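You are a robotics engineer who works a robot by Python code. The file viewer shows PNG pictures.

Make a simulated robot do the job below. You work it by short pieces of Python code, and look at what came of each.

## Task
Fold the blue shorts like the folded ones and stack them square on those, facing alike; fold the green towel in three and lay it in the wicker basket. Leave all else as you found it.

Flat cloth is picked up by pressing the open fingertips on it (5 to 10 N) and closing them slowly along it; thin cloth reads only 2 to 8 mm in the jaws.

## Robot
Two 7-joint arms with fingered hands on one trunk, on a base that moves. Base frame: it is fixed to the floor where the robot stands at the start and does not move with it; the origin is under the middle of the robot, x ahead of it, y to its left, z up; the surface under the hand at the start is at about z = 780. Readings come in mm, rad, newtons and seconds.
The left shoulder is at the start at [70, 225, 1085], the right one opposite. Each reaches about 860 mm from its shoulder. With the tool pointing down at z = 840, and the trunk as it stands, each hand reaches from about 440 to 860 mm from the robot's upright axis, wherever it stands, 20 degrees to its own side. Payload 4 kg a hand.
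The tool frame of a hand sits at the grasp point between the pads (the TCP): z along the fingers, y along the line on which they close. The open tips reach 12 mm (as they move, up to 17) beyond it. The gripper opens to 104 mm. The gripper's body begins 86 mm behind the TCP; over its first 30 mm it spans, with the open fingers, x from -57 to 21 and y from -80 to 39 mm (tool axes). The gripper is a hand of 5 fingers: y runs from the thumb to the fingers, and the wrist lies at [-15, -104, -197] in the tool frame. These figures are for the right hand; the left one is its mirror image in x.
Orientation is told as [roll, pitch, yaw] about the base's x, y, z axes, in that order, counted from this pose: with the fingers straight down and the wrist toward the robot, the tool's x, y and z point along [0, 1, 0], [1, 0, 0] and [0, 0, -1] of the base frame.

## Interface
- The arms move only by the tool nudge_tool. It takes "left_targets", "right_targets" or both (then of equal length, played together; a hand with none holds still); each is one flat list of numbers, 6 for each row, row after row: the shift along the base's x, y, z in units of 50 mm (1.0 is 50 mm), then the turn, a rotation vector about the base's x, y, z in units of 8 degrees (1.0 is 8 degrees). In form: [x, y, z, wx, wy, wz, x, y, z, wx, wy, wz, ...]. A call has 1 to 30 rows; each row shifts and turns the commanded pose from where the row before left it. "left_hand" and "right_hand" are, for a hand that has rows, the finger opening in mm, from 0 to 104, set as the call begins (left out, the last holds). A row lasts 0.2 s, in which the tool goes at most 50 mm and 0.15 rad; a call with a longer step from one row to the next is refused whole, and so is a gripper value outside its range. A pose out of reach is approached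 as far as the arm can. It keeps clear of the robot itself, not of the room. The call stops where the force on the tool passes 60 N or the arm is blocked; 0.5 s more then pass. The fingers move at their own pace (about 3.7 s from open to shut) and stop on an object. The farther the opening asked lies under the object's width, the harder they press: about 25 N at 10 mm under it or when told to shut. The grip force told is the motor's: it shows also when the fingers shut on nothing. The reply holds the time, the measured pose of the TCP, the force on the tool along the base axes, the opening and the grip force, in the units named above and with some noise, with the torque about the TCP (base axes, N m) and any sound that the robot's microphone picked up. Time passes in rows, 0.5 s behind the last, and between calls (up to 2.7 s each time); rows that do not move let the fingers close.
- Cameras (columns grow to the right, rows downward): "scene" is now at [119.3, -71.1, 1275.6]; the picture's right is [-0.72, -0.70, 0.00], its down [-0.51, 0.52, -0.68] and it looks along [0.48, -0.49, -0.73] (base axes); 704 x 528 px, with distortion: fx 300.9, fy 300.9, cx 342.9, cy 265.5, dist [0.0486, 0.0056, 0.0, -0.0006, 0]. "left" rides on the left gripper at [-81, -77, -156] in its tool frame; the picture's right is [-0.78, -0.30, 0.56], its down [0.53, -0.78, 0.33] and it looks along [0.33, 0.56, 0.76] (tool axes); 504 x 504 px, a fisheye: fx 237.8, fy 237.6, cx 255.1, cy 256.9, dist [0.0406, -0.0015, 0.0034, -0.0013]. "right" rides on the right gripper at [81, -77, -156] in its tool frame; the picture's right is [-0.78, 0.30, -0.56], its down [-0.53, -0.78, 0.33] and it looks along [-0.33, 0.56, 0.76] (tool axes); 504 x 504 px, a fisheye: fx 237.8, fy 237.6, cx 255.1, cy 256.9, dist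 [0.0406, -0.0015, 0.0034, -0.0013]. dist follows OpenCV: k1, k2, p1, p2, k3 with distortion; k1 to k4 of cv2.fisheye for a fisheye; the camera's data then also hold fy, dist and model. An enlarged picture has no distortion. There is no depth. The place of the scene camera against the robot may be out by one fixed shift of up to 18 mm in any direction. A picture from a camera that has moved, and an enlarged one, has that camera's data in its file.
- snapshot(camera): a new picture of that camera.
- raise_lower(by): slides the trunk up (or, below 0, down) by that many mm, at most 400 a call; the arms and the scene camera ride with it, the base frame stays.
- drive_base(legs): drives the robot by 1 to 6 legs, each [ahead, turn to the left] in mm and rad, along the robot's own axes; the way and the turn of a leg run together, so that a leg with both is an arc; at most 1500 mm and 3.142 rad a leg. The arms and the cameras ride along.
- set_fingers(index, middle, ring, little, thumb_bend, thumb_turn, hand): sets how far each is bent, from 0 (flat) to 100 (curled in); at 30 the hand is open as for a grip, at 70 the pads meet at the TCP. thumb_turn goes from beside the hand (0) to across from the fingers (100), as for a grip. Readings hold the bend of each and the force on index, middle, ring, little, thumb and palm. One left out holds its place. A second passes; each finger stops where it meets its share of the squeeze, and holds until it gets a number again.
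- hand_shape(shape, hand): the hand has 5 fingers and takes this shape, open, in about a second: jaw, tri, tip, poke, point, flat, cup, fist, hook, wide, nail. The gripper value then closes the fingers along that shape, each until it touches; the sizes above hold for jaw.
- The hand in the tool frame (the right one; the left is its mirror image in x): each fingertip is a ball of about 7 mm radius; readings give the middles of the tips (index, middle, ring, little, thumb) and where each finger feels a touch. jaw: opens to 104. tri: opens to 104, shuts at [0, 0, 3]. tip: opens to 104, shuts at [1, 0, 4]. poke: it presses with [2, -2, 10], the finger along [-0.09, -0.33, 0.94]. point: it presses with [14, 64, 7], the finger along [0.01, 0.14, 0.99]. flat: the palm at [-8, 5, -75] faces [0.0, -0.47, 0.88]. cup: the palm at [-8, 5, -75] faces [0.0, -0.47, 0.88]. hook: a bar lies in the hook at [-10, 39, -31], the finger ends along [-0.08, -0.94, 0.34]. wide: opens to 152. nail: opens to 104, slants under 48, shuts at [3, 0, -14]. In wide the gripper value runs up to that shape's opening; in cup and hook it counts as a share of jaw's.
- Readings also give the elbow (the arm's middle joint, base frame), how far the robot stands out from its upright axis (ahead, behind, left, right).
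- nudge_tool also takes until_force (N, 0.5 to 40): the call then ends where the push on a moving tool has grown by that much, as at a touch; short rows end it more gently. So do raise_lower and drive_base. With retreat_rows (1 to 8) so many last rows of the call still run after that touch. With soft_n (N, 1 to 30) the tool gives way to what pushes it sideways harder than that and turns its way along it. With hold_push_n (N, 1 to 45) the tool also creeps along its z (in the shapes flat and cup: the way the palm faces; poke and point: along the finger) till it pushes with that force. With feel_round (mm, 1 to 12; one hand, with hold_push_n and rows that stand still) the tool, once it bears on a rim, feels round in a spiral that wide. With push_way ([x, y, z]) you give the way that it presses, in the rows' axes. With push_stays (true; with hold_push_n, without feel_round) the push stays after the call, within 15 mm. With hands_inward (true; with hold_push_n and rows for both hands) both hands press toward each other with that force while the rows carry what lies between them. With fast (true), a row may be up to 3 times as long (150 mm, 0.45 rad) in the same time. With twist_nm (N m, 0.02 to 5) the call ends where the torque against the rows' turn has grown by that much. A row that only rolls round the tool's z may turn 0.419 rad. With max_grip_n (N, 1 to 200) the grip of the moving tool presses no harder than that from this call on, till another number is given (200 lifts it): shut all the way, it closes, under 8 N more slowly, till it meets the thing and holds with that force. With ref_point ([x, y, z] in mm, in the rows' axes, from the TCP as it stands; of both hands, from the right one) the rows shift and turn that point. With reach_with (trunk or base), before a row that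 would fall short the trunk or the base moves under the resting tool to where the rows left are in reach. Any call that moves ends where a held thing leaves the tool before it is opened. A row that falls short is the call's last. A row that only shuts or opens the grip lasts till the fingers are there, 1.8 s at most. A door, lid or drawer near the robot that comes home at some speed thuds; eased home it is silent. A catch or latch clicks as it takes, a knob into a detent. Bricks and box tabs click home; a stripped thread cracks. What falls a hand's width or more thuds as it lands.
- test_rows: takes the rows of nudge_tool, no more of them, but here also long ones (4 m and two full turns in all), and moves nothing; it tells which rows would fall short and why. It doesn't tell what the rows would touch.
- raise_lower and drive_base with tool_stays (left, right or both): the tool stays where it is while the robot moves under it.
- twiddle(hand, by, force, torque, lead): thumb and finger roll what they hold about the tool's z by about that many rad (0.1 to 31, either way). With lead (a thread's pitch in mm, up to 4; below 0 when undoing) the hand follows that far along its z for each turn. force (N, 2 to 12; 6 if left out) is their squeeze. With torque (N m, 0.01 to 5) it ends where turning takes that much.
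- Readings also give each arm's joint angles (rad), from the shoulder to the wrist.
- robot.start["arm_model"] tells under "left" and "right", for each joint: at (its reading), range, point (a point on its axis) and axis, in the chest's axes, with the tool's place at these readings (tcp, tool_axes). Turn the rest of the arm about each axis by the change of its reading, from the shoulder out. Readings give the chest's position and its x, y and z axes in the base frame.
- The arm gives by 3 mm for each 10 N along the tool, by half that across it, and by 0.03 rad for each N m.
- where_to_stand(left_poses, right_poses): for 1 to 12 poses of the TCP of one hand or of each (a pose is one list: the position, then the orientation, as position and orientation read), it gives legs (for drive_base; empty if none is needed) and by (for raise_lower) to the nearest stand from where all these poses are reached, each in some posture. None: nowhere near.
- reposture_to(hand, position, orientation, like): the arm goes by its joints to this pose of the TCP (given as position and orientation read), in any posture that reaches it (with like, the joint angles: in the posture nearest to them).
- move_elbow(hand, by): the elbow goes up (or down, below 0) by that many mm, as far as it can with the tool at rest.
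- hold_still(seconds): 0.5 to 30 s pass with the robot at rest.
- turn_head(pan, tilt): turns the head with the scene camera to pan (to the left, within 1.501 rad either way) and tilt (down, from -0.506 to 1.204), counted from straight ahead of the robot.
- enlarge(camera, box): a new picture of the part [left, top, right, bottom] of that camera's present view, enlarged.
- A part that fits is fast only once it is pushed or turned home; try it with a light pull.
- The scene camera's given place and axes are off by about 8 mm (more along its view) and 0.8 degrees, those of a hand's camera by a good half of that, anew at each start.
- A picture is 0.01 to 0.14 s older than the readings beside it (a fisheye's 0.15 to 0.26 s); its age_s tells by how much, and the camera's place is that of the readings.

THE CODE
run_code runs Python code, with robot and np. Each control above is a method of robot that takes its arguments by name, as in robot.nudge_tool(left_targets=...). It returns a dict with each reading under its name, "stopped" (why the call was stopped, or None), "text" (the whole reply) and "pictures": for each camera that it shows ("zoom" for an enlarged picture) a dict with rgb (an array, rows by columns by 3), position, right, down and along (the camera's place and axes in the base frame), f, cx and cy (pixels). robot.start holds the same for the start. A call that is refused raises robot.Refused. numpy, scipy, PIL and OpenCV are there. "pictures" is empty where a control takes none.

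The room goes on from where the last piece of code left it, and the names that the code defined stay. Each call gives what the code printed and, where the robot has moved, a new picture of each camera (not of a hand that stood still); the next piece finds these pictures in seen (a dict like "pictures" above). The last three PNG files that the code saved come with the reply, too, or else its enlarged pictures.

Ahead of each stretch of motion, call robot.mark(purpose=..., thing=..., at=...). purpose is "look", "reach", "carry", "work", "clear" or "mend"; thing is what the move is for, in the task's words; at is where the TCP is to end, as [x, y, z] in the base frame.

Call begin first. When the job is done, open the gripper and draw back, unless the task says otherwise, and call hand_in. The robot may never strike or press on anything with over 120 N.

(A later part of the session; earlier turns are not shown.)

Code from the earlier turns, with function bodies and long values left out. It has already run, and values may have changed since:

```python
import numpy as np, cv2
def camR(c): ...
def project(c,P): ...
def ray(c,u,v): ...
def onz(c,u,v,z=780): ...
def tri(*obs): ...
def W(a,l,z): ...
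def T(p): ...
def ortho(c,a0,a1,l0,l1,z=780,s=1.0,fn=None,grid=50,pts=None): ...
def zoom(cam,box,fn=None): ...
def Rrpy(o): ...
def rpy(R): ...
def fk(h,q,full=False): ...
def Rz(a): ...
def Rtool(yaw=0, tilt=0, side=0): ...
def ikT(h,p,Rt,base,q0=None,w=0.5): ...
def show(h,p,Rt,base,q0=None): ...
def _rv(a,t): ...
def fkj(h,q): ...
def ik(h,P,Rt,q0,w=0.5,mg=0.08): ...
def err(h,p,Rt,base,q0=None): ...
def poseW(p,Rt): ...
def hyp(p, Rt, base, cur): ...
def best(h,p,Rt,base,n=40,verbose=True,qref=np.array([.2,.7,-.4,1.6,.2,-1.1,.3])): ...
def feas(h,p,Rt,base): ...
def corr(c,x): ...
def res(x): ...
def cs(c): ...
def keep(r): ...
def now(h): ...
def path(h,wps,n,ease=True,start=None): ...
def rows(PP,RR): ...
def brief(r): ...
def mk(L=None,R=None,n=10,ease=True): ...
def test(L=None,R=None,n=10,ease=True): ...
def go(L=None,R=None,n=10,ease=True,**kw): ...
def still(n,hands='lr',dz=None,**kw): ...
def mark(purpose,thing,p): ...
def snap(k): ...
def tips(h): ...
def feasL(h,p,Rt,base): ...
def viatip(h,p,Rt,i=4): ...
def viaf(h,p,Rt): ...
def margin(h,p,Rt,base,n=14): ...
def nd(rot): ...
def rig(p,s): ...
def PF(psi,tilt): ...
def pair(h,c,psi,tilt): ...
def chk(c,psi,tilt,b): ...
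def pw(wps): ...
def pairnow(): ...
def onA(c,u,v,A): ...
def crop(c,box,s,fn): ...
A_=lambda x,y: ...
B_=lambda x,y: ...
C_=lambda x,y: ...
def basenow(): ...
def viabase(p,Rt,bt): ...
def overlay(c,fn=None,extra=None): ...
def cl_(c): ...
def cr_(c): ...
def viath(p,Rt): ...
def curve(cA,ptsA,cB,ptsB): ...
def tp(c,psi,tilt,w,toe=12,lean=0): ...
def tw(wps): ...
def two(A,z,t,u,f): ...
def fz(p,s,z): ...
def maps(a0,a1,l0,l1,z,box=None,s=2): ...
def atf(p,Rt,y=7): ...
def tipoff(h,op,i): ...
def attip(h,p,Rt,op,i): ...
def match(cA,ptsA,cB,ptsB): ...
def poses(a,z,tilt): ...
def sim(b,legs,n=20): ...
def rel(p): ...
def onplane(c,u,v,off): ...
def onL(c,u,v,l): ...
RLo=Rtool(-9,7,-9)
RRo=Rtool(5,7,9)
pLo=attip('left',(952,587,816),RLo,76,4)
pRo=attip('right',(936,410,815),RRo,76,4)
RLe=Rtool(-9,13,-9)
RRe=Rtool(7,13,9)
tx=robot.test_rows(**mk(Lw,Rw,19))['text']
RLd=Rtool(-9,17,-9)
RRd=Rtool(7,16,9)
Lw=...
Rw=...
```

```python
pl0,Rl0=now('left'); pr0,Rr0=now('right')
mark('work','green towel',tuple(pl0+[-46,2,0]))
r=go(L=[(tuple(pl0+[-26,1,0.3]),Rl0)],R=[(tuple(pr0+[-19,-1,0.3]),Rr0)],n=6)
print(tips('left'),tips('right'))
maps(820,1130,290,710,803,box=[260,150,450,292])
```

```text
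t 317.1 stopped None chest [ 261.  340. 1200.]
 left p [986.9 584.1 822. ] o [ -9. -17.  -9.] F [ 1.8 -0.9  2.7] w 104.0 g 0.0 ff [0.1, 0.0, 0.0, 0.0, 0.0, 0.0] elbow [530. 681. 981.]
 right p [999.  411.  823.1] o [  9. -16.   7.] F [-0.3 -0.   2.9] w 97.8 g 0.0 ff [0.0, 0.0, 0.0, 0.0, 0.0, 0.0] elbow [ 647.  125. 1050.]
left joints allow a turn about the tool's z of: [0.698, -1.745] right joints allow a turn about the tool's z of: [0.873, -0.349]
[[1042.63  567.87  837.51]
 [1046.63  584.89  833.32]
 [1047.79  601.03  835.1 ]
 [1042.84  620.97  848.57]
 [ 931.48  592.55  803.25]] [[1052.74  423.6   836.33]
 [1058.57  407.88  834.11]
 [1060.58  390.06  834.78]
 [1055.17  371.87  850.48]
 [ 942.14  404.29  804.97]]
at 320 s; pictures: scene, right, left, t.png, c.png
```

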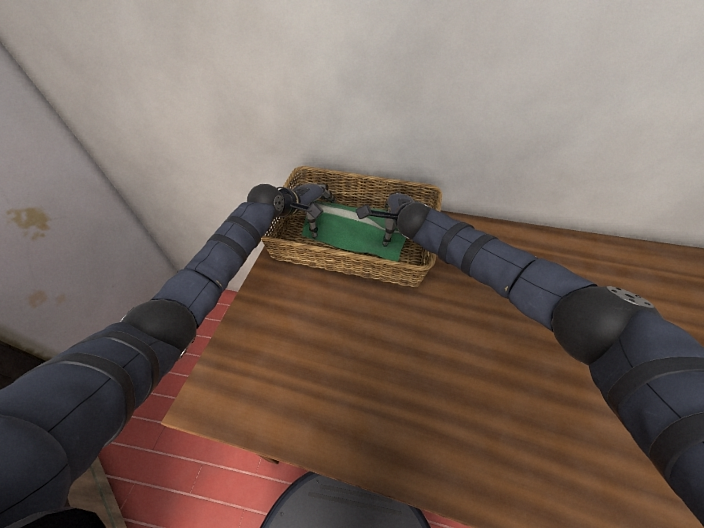

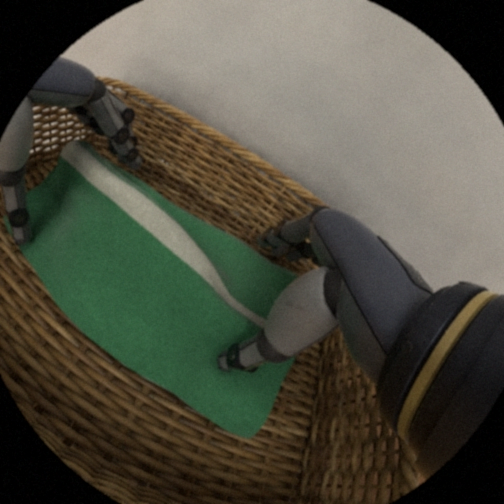

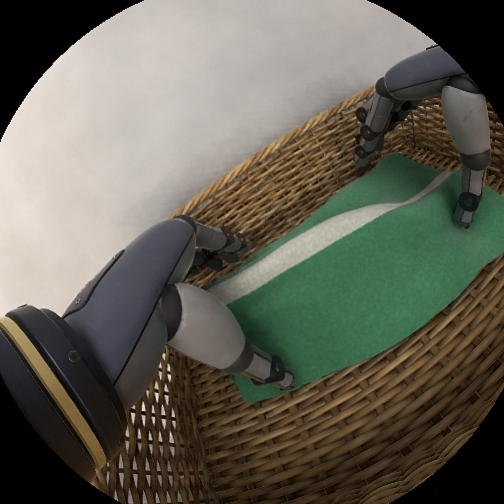

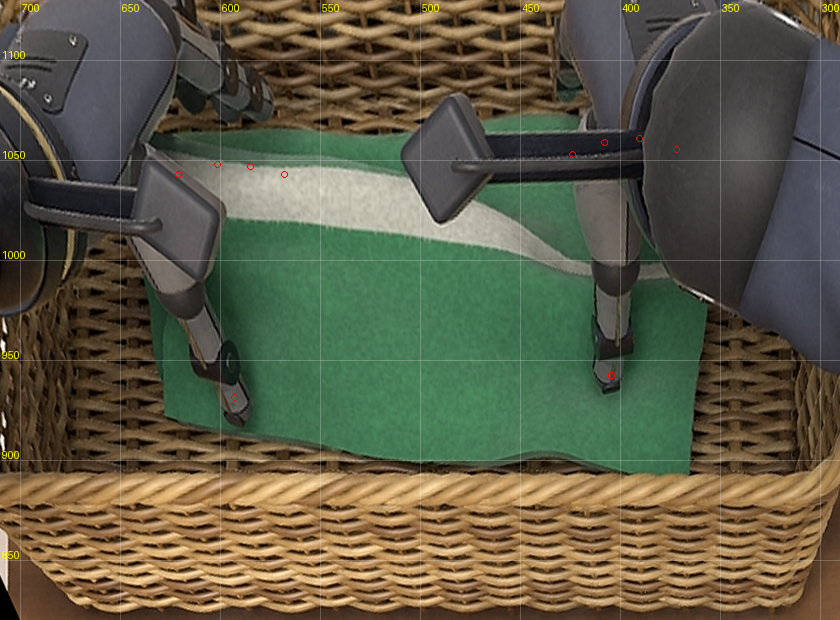

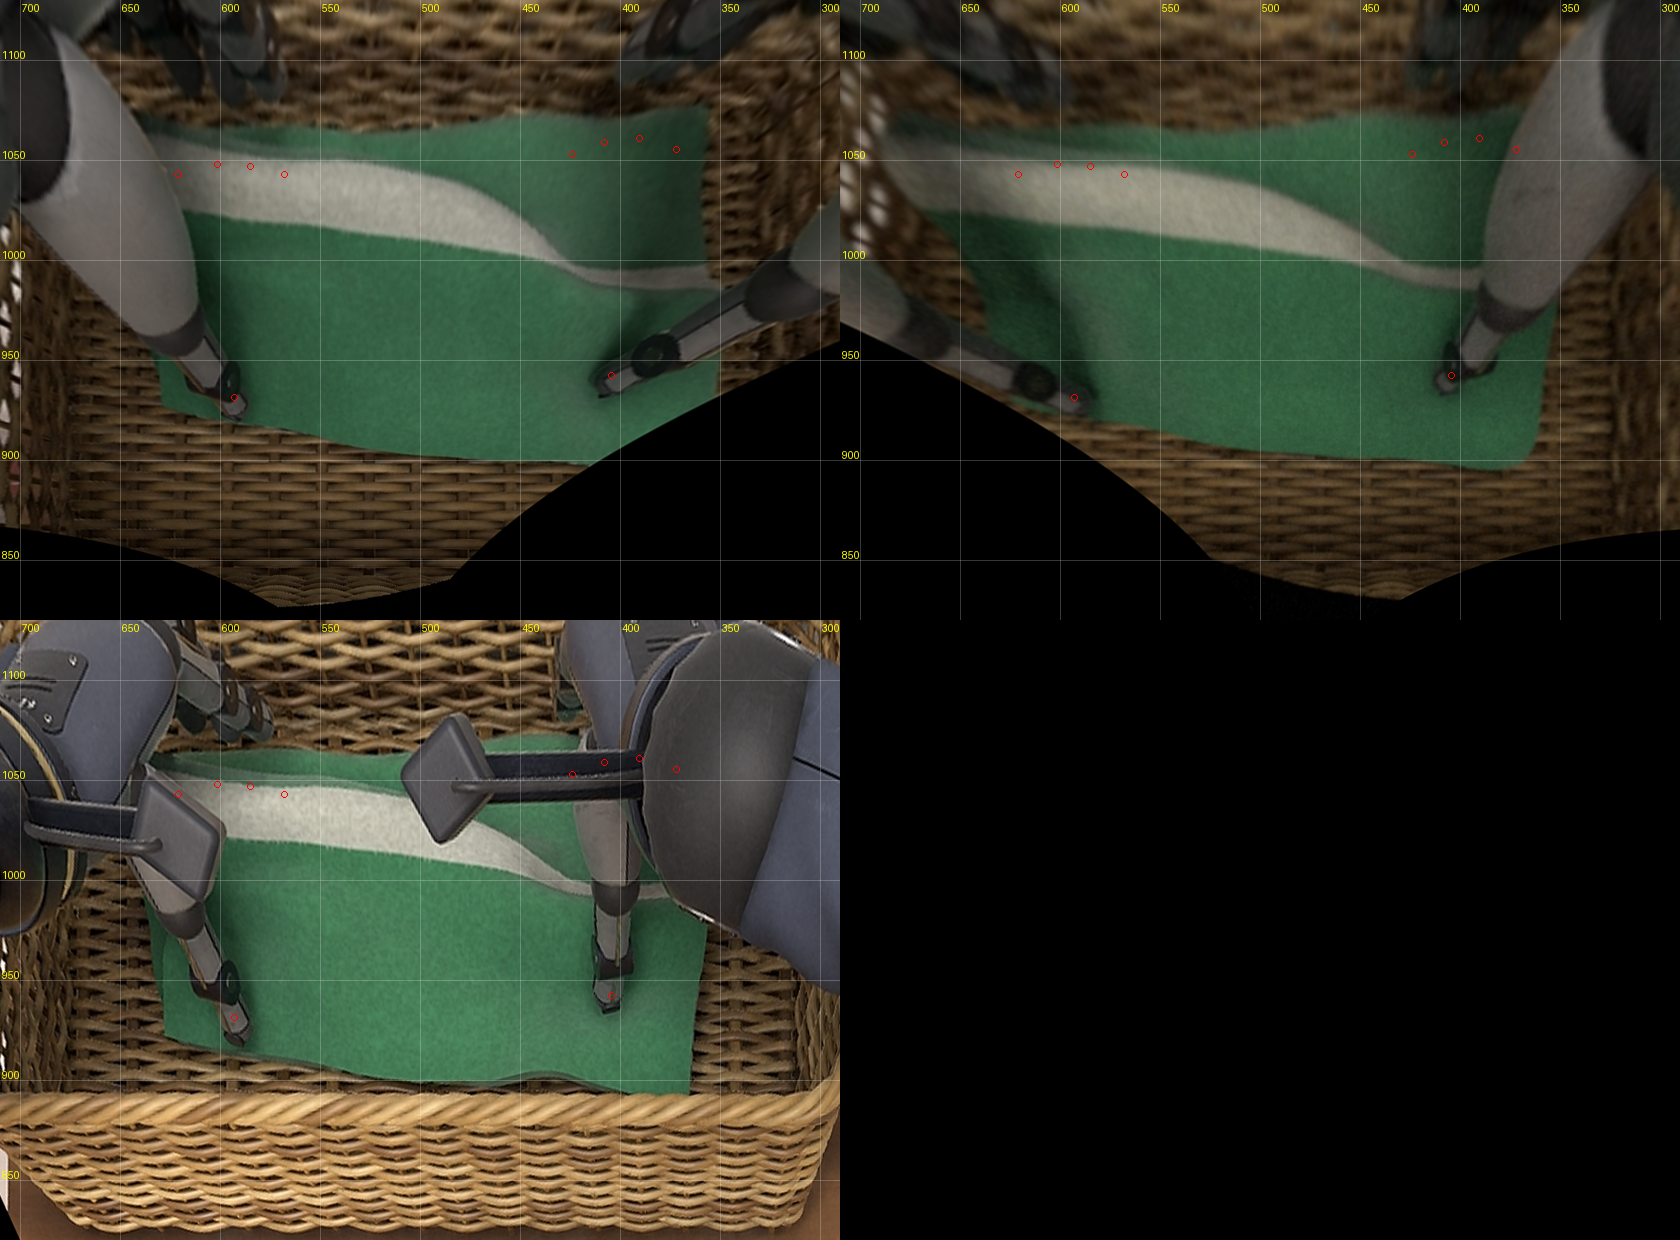

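```python
RLd=Rtool(-9,11,-9)
Lw=[(attip('left',(937,592,815),Rtool(-9,16,-9),104,4),Rtool(-9,16,-9),.3),(attip('left',(961,590,816),Rtool(-9,13,-9),104,4),Rtool(-9,13,-9),.72),(attip('left',(962,590,806),RLd,104,4),RLd,1)]
tx=robot.test_rows(**mk(Lw,None,7))['text']; print(tx.split('\n')[0])
mark('work','green towel',(978,584,818))
r=go(L=Lw,n=7)
r=still(5,hands='l',dz=[-2,-2],hold_push_n=6.5)
print(tips('left'))
pl0,Rl0=now('left')
r=go(L=[(tuple(pl0+[-40,1,0]),Rl0)],n=10,hold_push_n=6.5)
print(tips('left'))
maps(820,1130,290,710,803,box=[260,150,450,292])
```

```text
every row is in reach
t 323.9 stopped None chest [ 261.  340. 1200.]
 left p [1019.8  580.5  820. ] o [ -9. -11.  -9.] F [2.4 1.7 1.6] w 104.0 g 0.1 ff [0.1, 0.1, 0.0, 0.0, 0.0, 0.1] elbow [ 583.  647. 1030.]
 right p [998.5 411.  822.9] o [  9. -16.   7.] F [-1.7 -0.4  2.8] w 94.3 g 0.0 ff [0.0, 0.0, 0.0, 0.1, 0.0, 0.0] elbow [ 647.  125. 1050.]
left joints allow a turn about the tool's z of: [0.175, -1.222]
t 325.8 stopped None chest [ 260.  340. 1200.]
 left p [1020.6  580.9  815.9] o [ -9. -11.  -9.] F [0.7 0.6 4.8] w 99.1 g 0.0 ff [0.0, 0.1, 0.0, 0.0, 0.1, 0.0] elbow [ 585.  643. 1033.]
 right p [998.2 410.9 823. ] o [  9. -16.   7.] F [-1.5 -0.4  2.7] w 94.1 g 0.0 ff [0.0, 0.0, 0.1, 0.1, 0.0, 0.0] elbow [ 646.  125. 1049.]
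left joints allow a turn about the tool's z of: [0.0, -1.047]
[[1077.6   564.3   825.02]
 [1081.17  581.37  820.66]
 [1082.57  597.49  822.53]
 [1079.19  617.23  836.75]
 [ 962.6   589.94  802.71]]
t 328.8 stopped None chest [ 260.  340. 1200.]
 left p [981.9 580.7 814.7] o [ -9. -11.  -9.] F [ 3.6 -0.4  8.7] w 93.4 g 0.1 ff [0.1, 0.0, 0.1, 0.0, 0.1, 0.0] elbow [543. 675. 991.]
 right p [998.3 410.7 823.2] o [  9. -16.   7.] F [-2.1  0.2  2.7] w 94.1 g 0.0 ff [0.1, 0.0, 0.0, 0.0, 0.0, 0.1] elbow [ 647.  125. 1049.]
left joints allow a turn about the tool's z of: [0.524, -1.571]
[[1038.93  564.17  823.95]
 [1042.52  581.22  819.56]
 [1043.92  597.34  821.4 ]
 [1042.38  616.91  836.42]
 [ 932.44  585.37  802.51]]
at 331 s; pictures: scene, left, t.png, c.png
```

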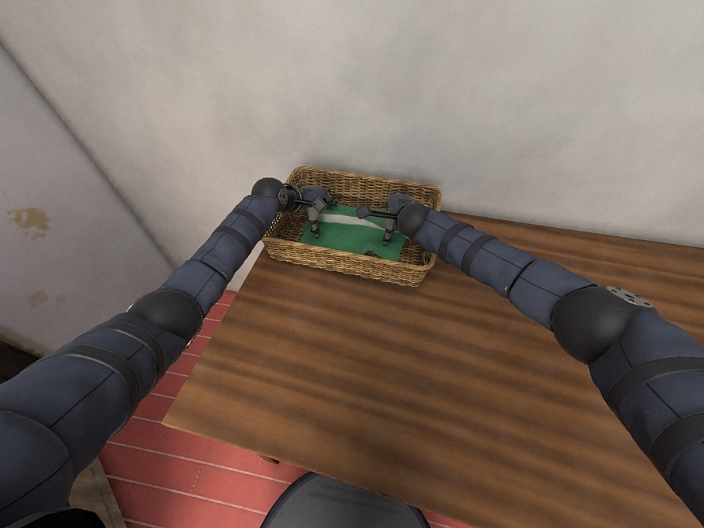

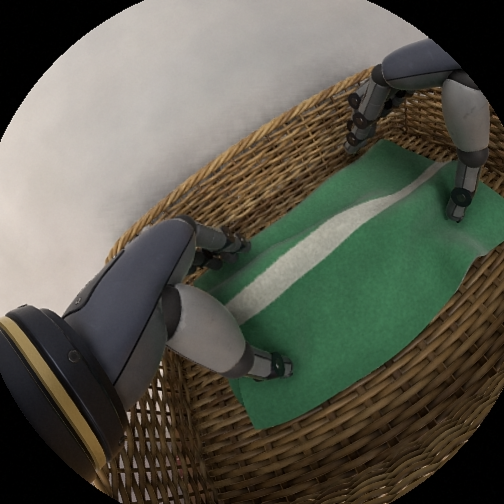

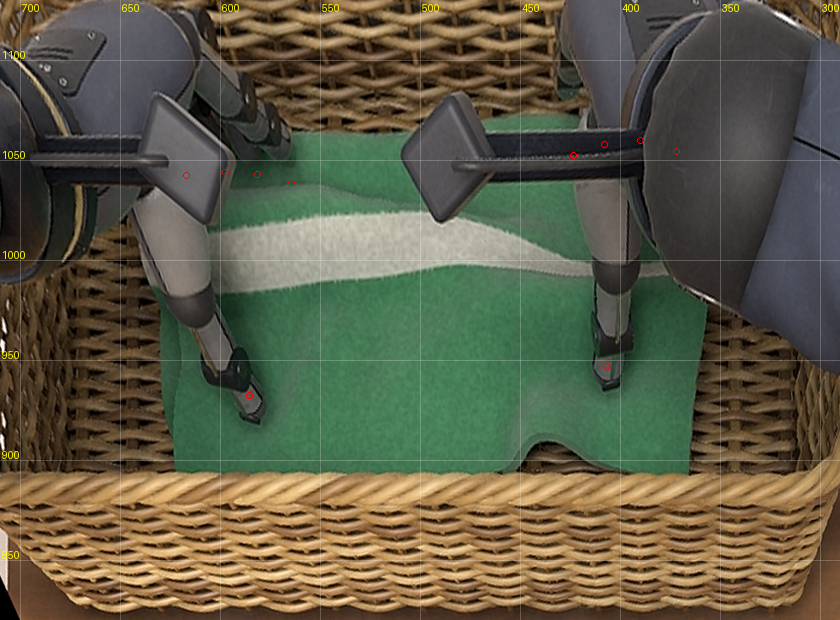

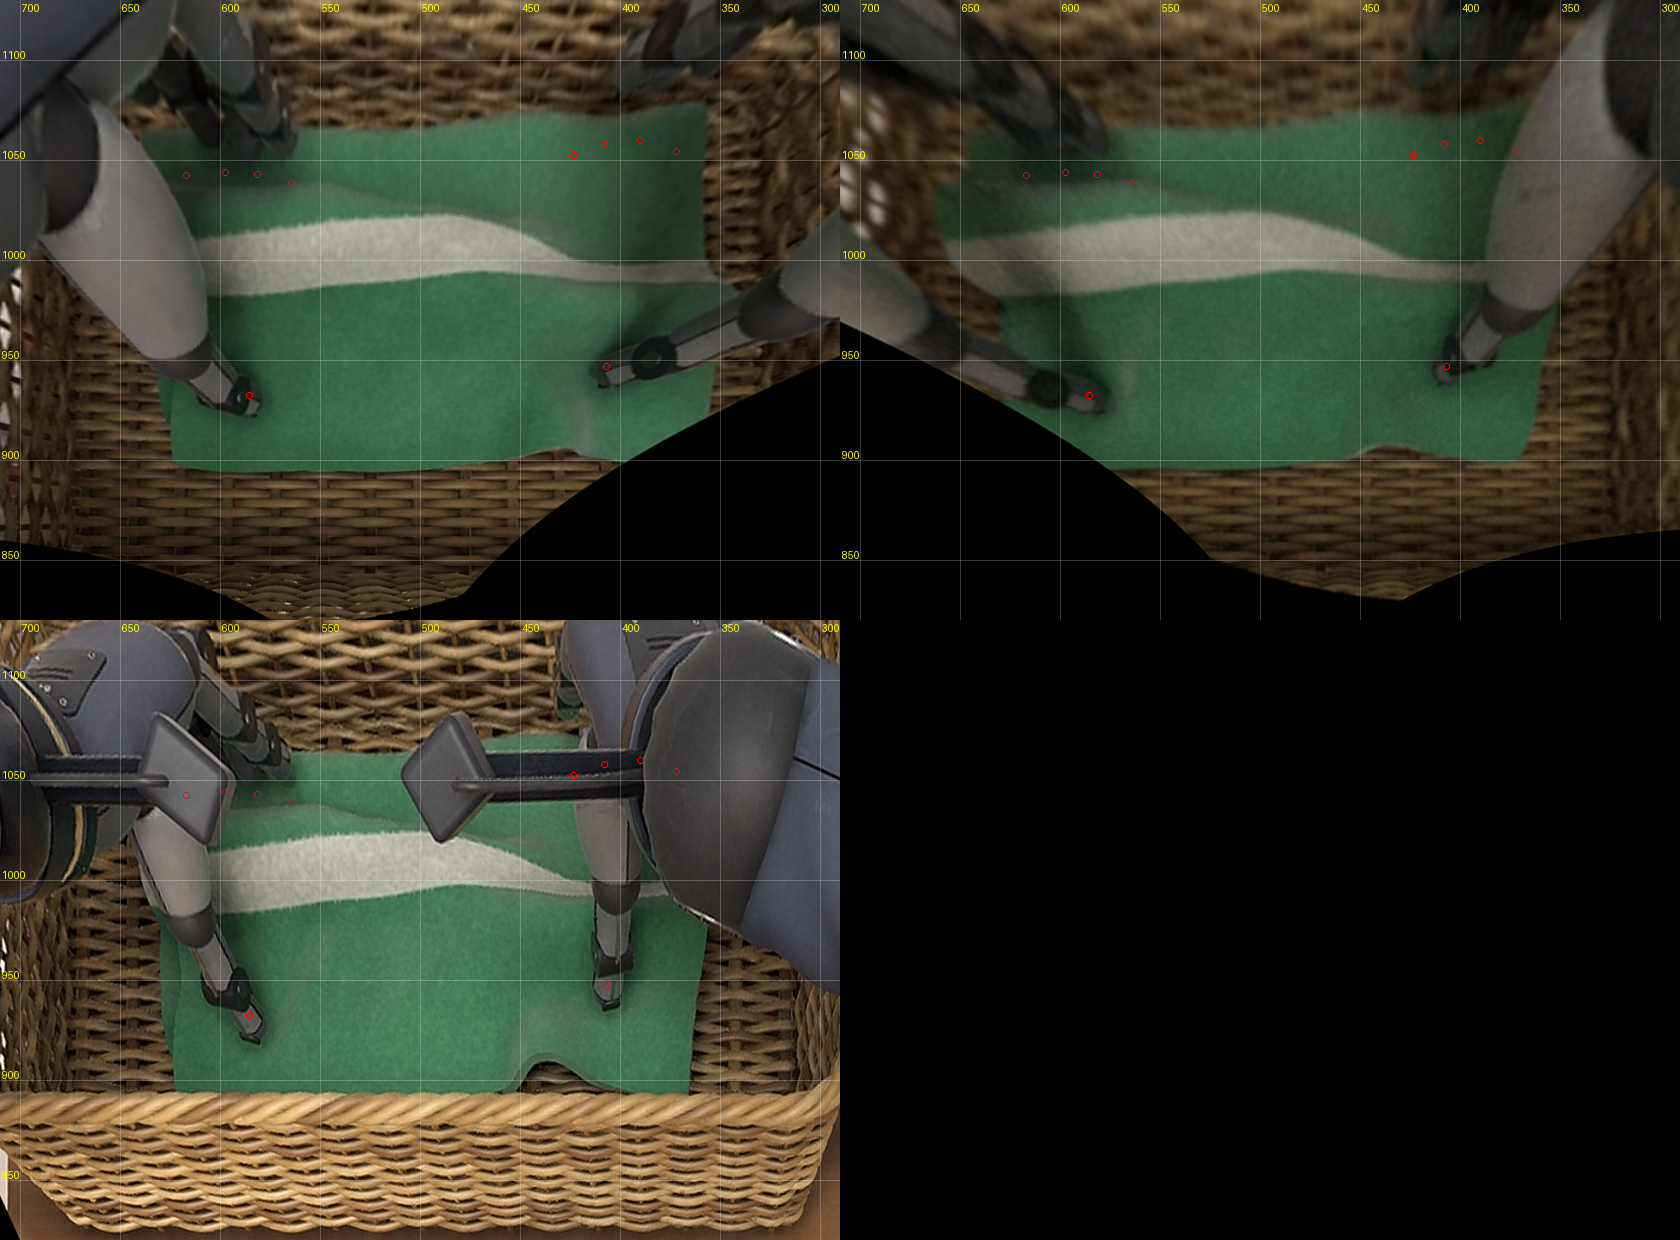

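```python
pl0,Rl0=now('left')
mark('work','green towel',tuple(pl0+[-17,11,0]))
r=go(L=[(tuple(pl0+[-17,11,0]),Rl0)],n=6,hold_push_n=6.5)
print(tips('left'))
z3=zoom('scene',[280,160,440,280],'z3.png')
maps(820,1130,290,710,803,box=[260,150,450,292])
```

```text
t 334.0 stopped None chest [ 260.  339. 1200.]
 left p [965.5 590.6 815.1] o [ -9. -11.  -9.] F [ 5.1 -1.4  7.2] w 94.3 g 0.1 ff [0.0, 0.0, 0.0, 0.0, 0.0, 0.1] elbow [527. 689. 981.]
 right p [998.4 410.7 823.2] o [  9. -16.   7.] F [-2.2  0.8  2.8] w 94.1 g 0.2 ff [0.0, 0.0, 0.0, 0.1, 0.0, 0.0] elbow [ 646.  125. 1049.]
left joints allow a turn about the tool's z of: [0.698, -1.745]
[[1022.49  574.13  824.47]
 [1026.06  591.19  820.08]
 [1027.43  607.31  821.92]
 [1025.81  626.87  836.93]
 [ 917.93  596.92  802.88]]
at 337 s; pictures: scene, left, z3.png, t.png, c.png
```

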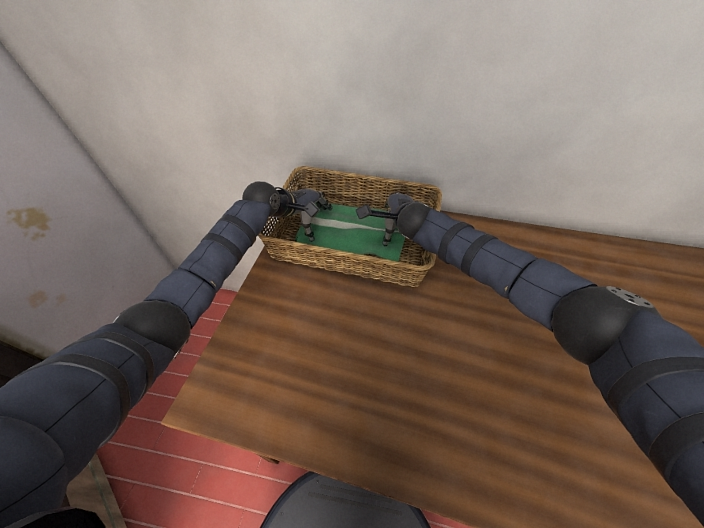

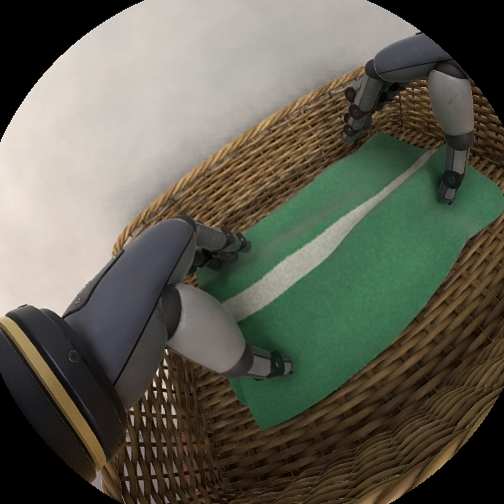

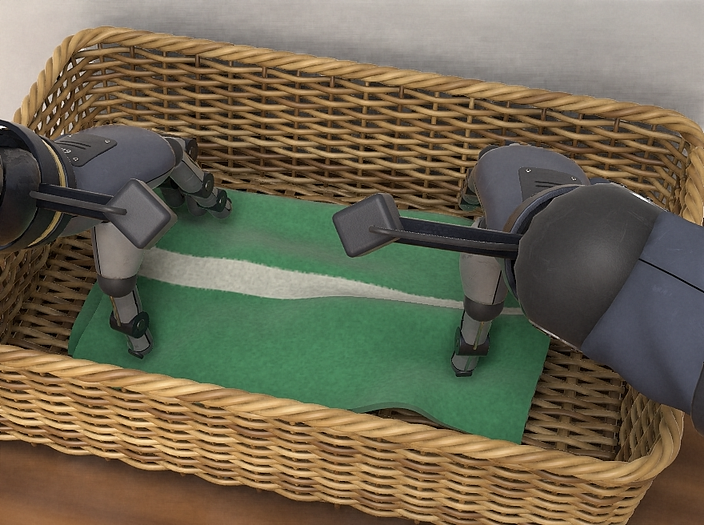

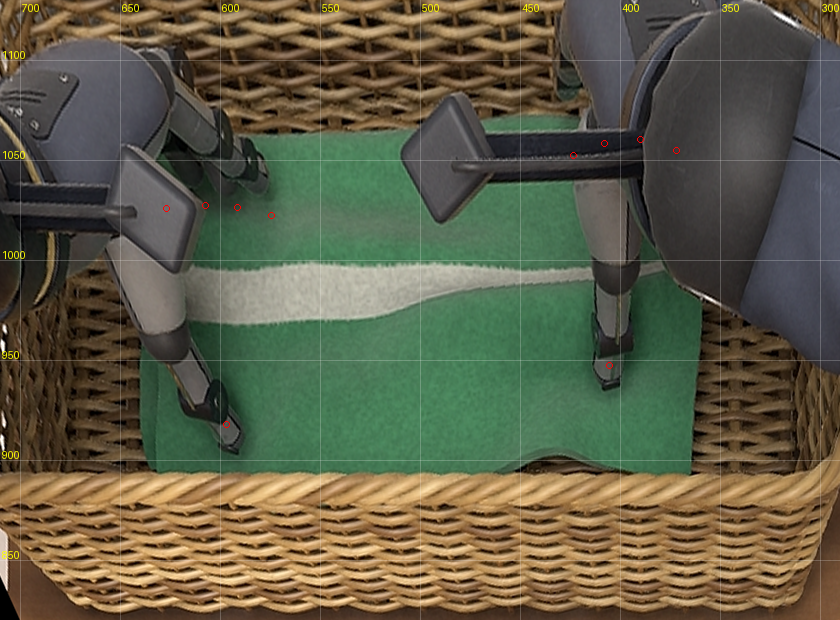

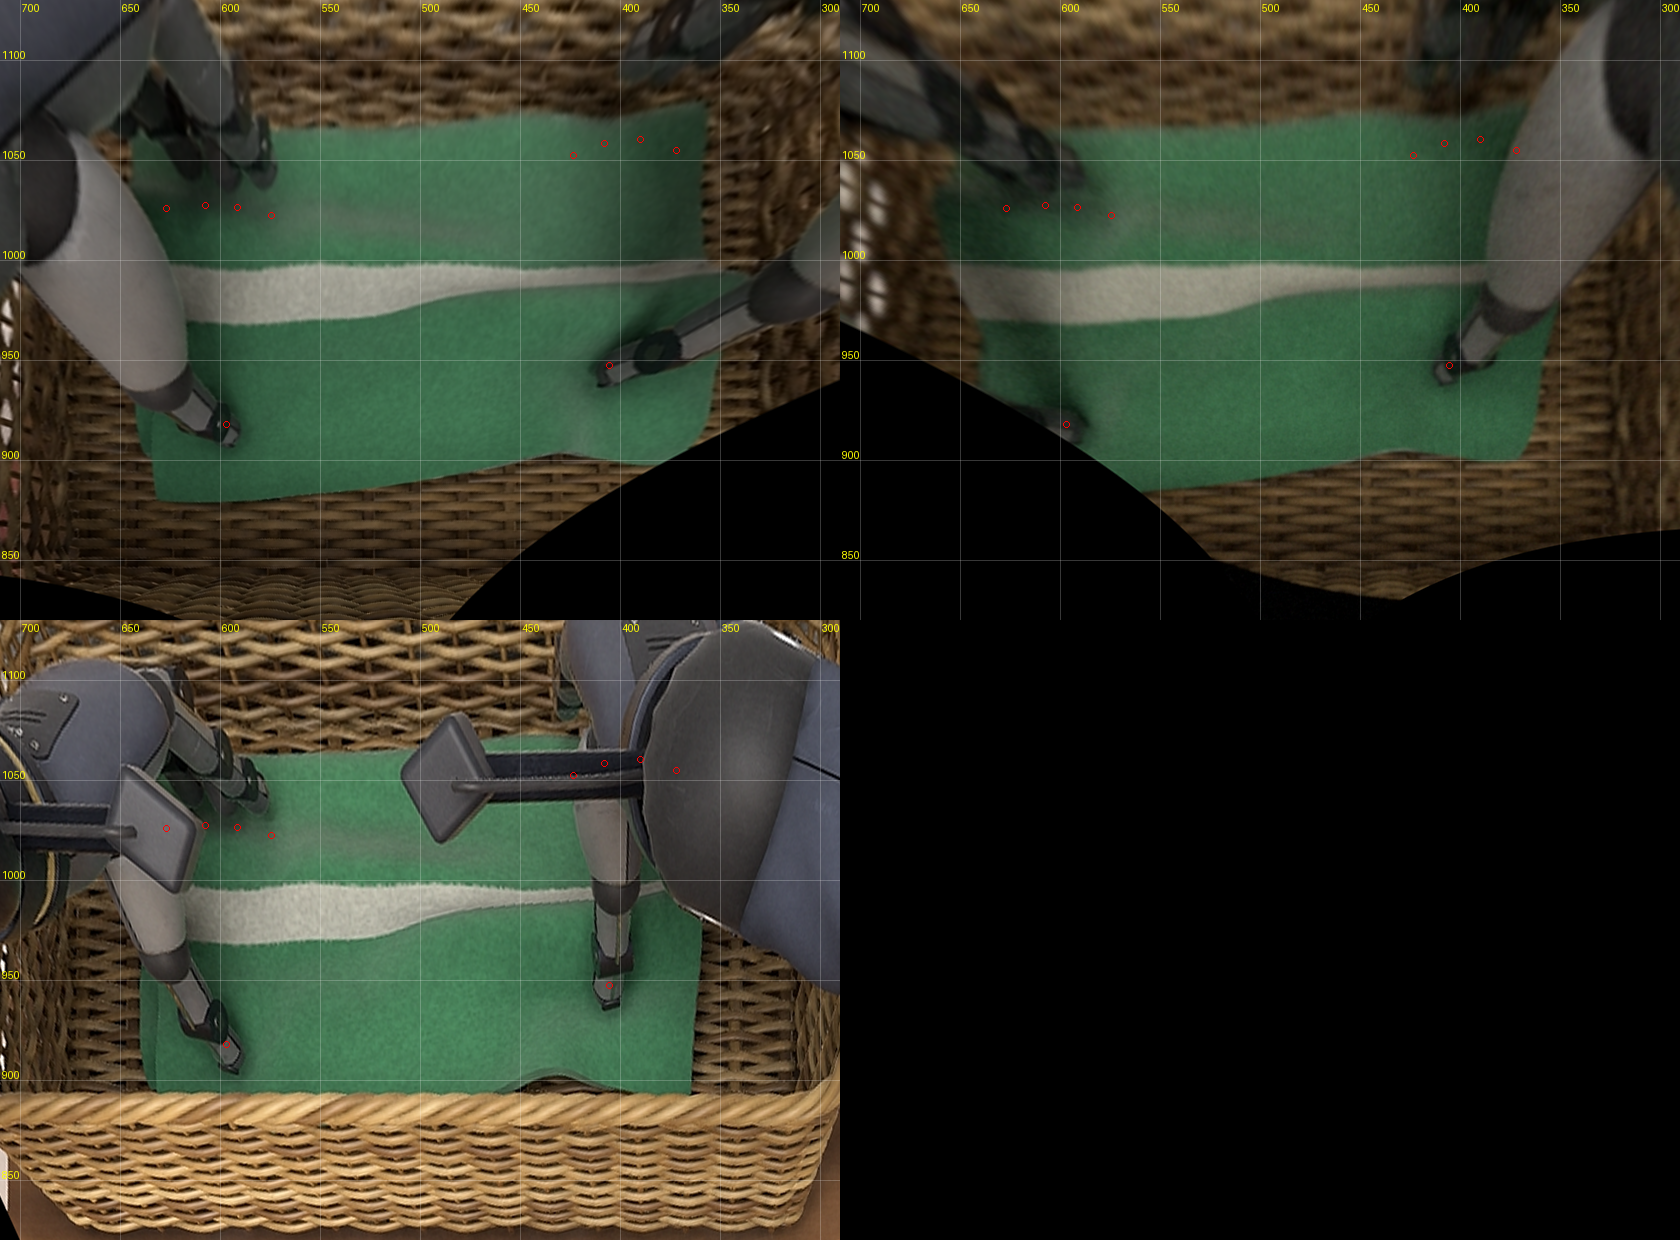

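```python
pr0,Rr0=now('right')
RRd=Rtool(7,12,9)
th=tips('right')[4]
tgt=viatip('right',th+[-18,-5,-0.5],RRd)
mark('work','green towel',tgt)
r=go(R=[(viatip('right',th+[0,0,-1],Rtool(7,14,9)),Rtool(7,14,9),.3),(tgt,RRd,1)],n=9,hold_push_n=6)
print(tips('right'))
z3=zoom('scene',[280,160,440,280],'z3.png')
maps(820,1130,290,710,803,box=[260,150,450,292])
```

```text
t 340.6 stopped None chest [ 260.  339. 1200.]
 left p [965.1 590.9 815.1] o [ -9. -11.  -9.] F [ 4.8 -0.8  6.8] w 94.3 g 0.1 ff [0.0, 0.1, 0.1, 0.0, 0.0, 0.0] elbow [527. 689. 981.]
 right p [983.6 407.8 817.5] o [  9. -12.   7.] F [2.5 1.5 4.6] w 93.4 g 0.0 ff [0.1, 0.0, 0.0, 0.0, 0.0, 0.0] elbow [ 647.  118. 1049.]
right joints allow a turn about the tool's z of: [1.047, -0.524]
[[1038.03  420.88  827.15]
 [1043.83  405.2   824.63]
 [1046.02  387.4   825.26]
 [1041.78  369.24  841.36]
 [ 933.41  402.93  803.71]]
at 344 s; pictures: scene, right, z3.png, t.png, c.png
```

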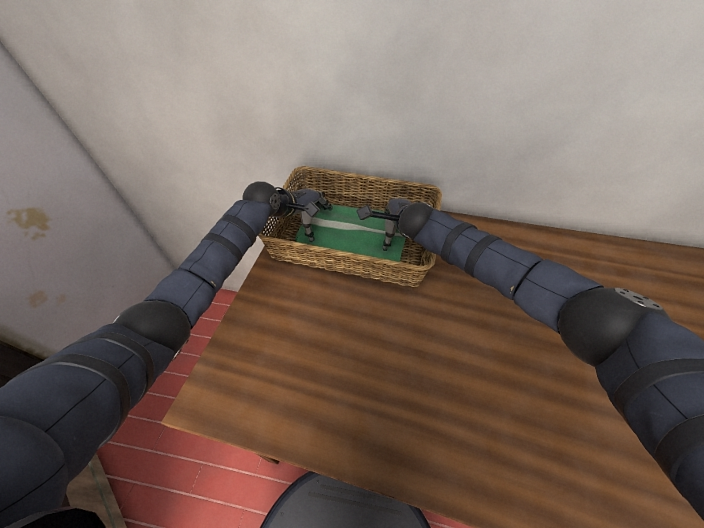

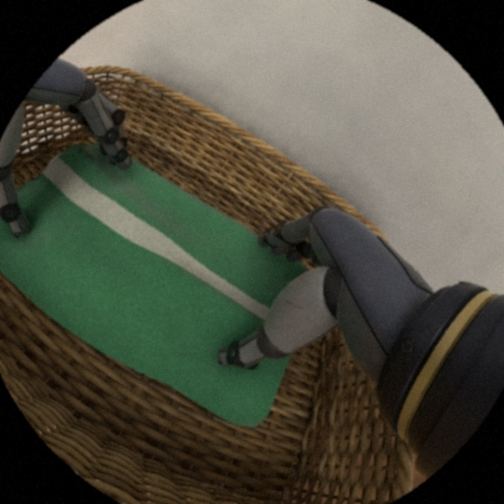

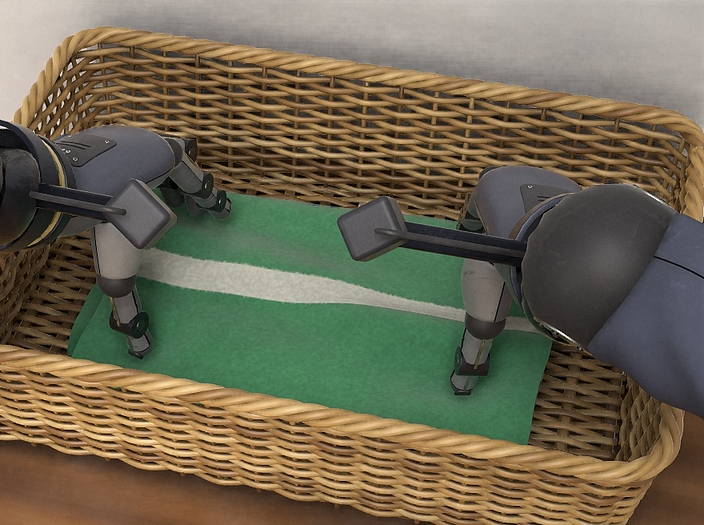

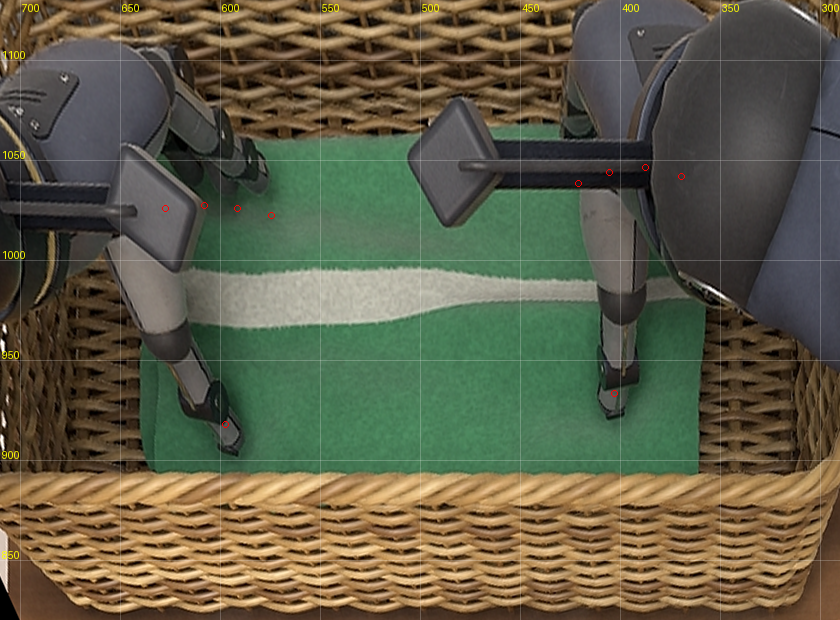

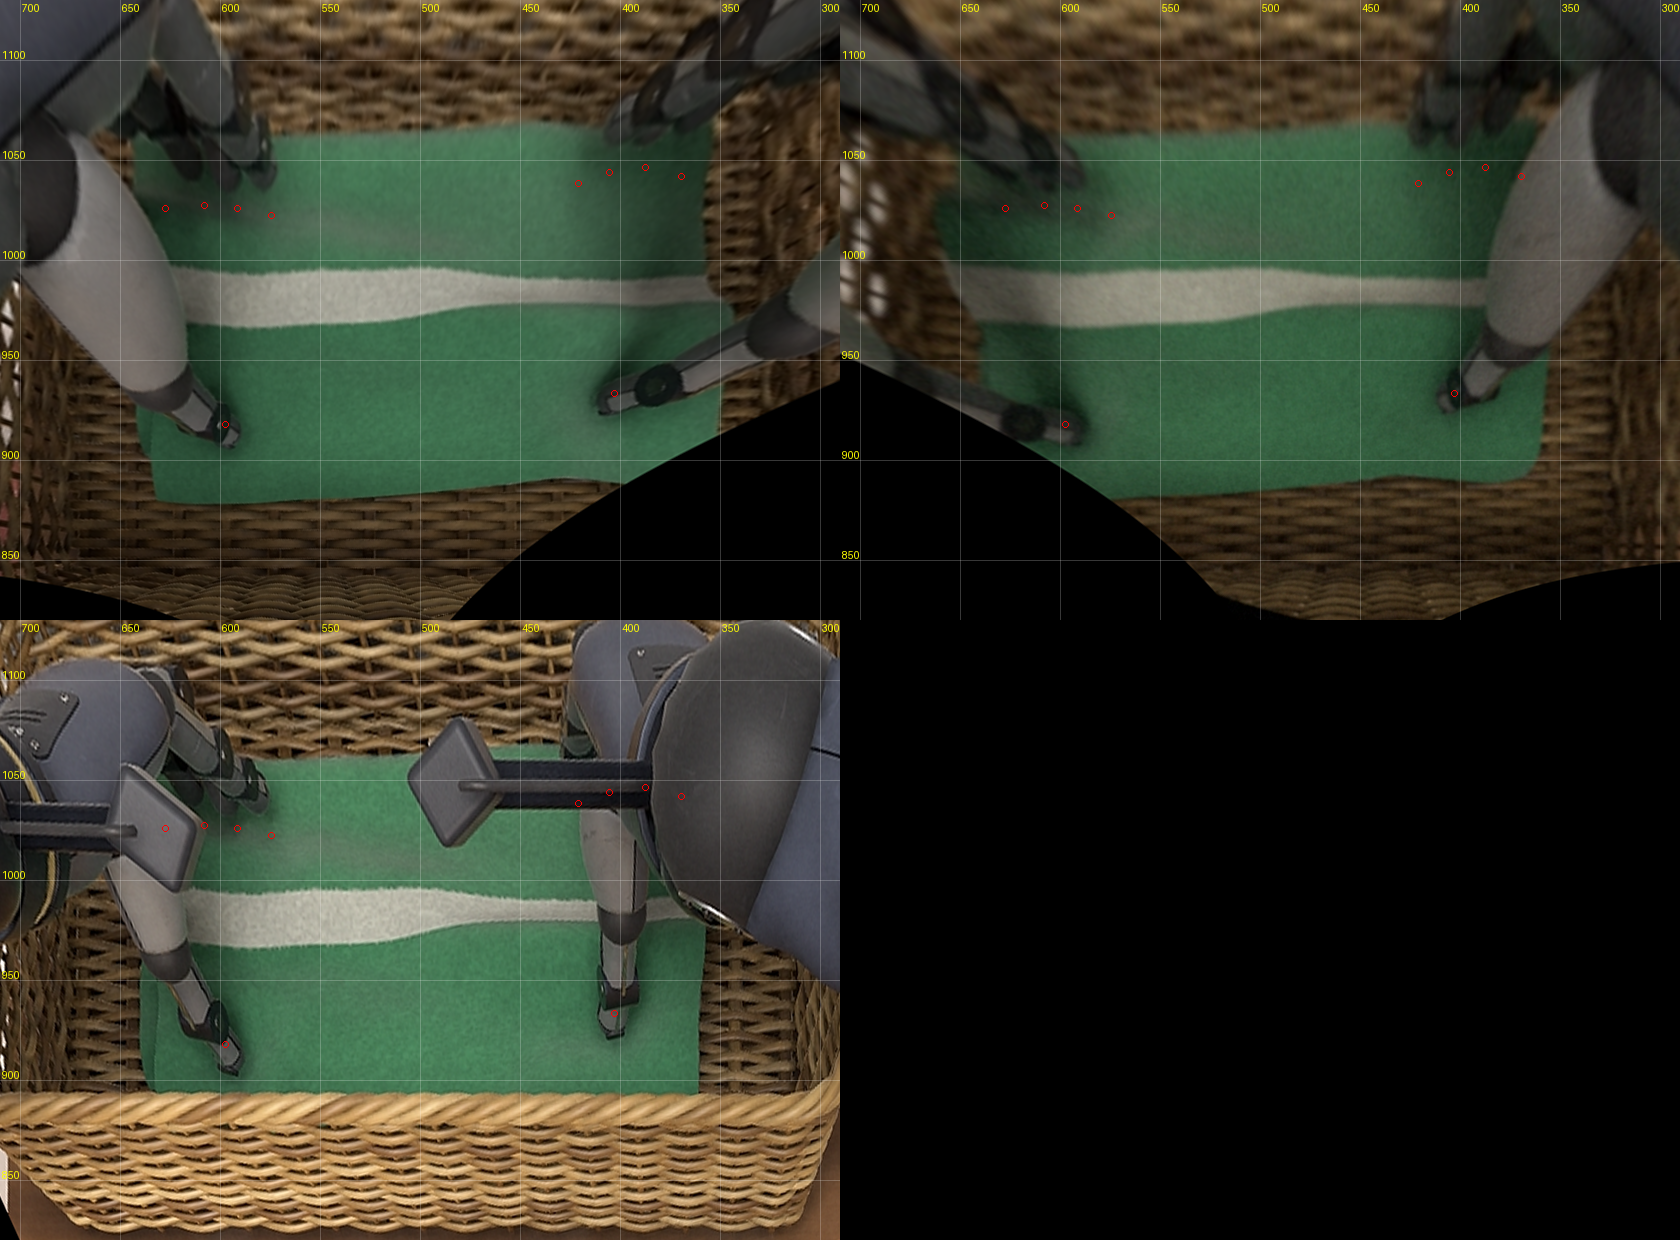

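```python
pl0,Rl0=now('left'); pr0,Rr0=now('right')
Lw=[(tuple(pl0+[2,0,35]),Rl0,.25),((960,592,905),Rtool(-9,11,-9),.6),((905,590,965),Rtool(-5,14,-9),1)]
Rw=[(tuple(pr0+[1,0,35]),Rr0,.25),((972,392,912),Rtool(7,12,9),.6),((915,275,965),Rtool(12,14,9),1)]
tx=robot.test_rows(**mk(Lw,Rw,11))['text']; print(tx.split('\n')[0])
if tx.startswith('every row'):
    mark('clear','green towel',(905,590,965))
    r=go(L=Lw,R=Rw,n=11,left_hand=104,right_hand=104)
    z3=zoom('scene',[280,160,440,280],'z3.png')
    maps(820,1130,290,710,801,box=[260,150,450,292])
```

```text
every row is in reach
t 349.6 stopped None chest [ 261.  340. 1201.]
 left p [903.8 590.  958.7] o [ -9. -14.  -5.] F [2.5 0.1 2.2] w 104.0 g 0.0 ff [0.0, 0.0, 0.0, 0.0, 0.0, 0.1] elbow [495. 736. 984.]
 right p [914.1 273.9 960.5] o [  9. -14.  12.] F [ 0.5  0.6 -1.2] w 98.2 g 0.1 ff [0.0, 0.0, 0.0, 0.0, 0.0, 0.1] elbow [ 611.  -61. 1107.]
left joints allow a turn about the tool's z of: [2.094, -2.793] right joints allow a turn about the tool's z of: [2.443, -3.142]
at 350 s; pictures: scene, right, left, z3.png, t.png, c.png
```

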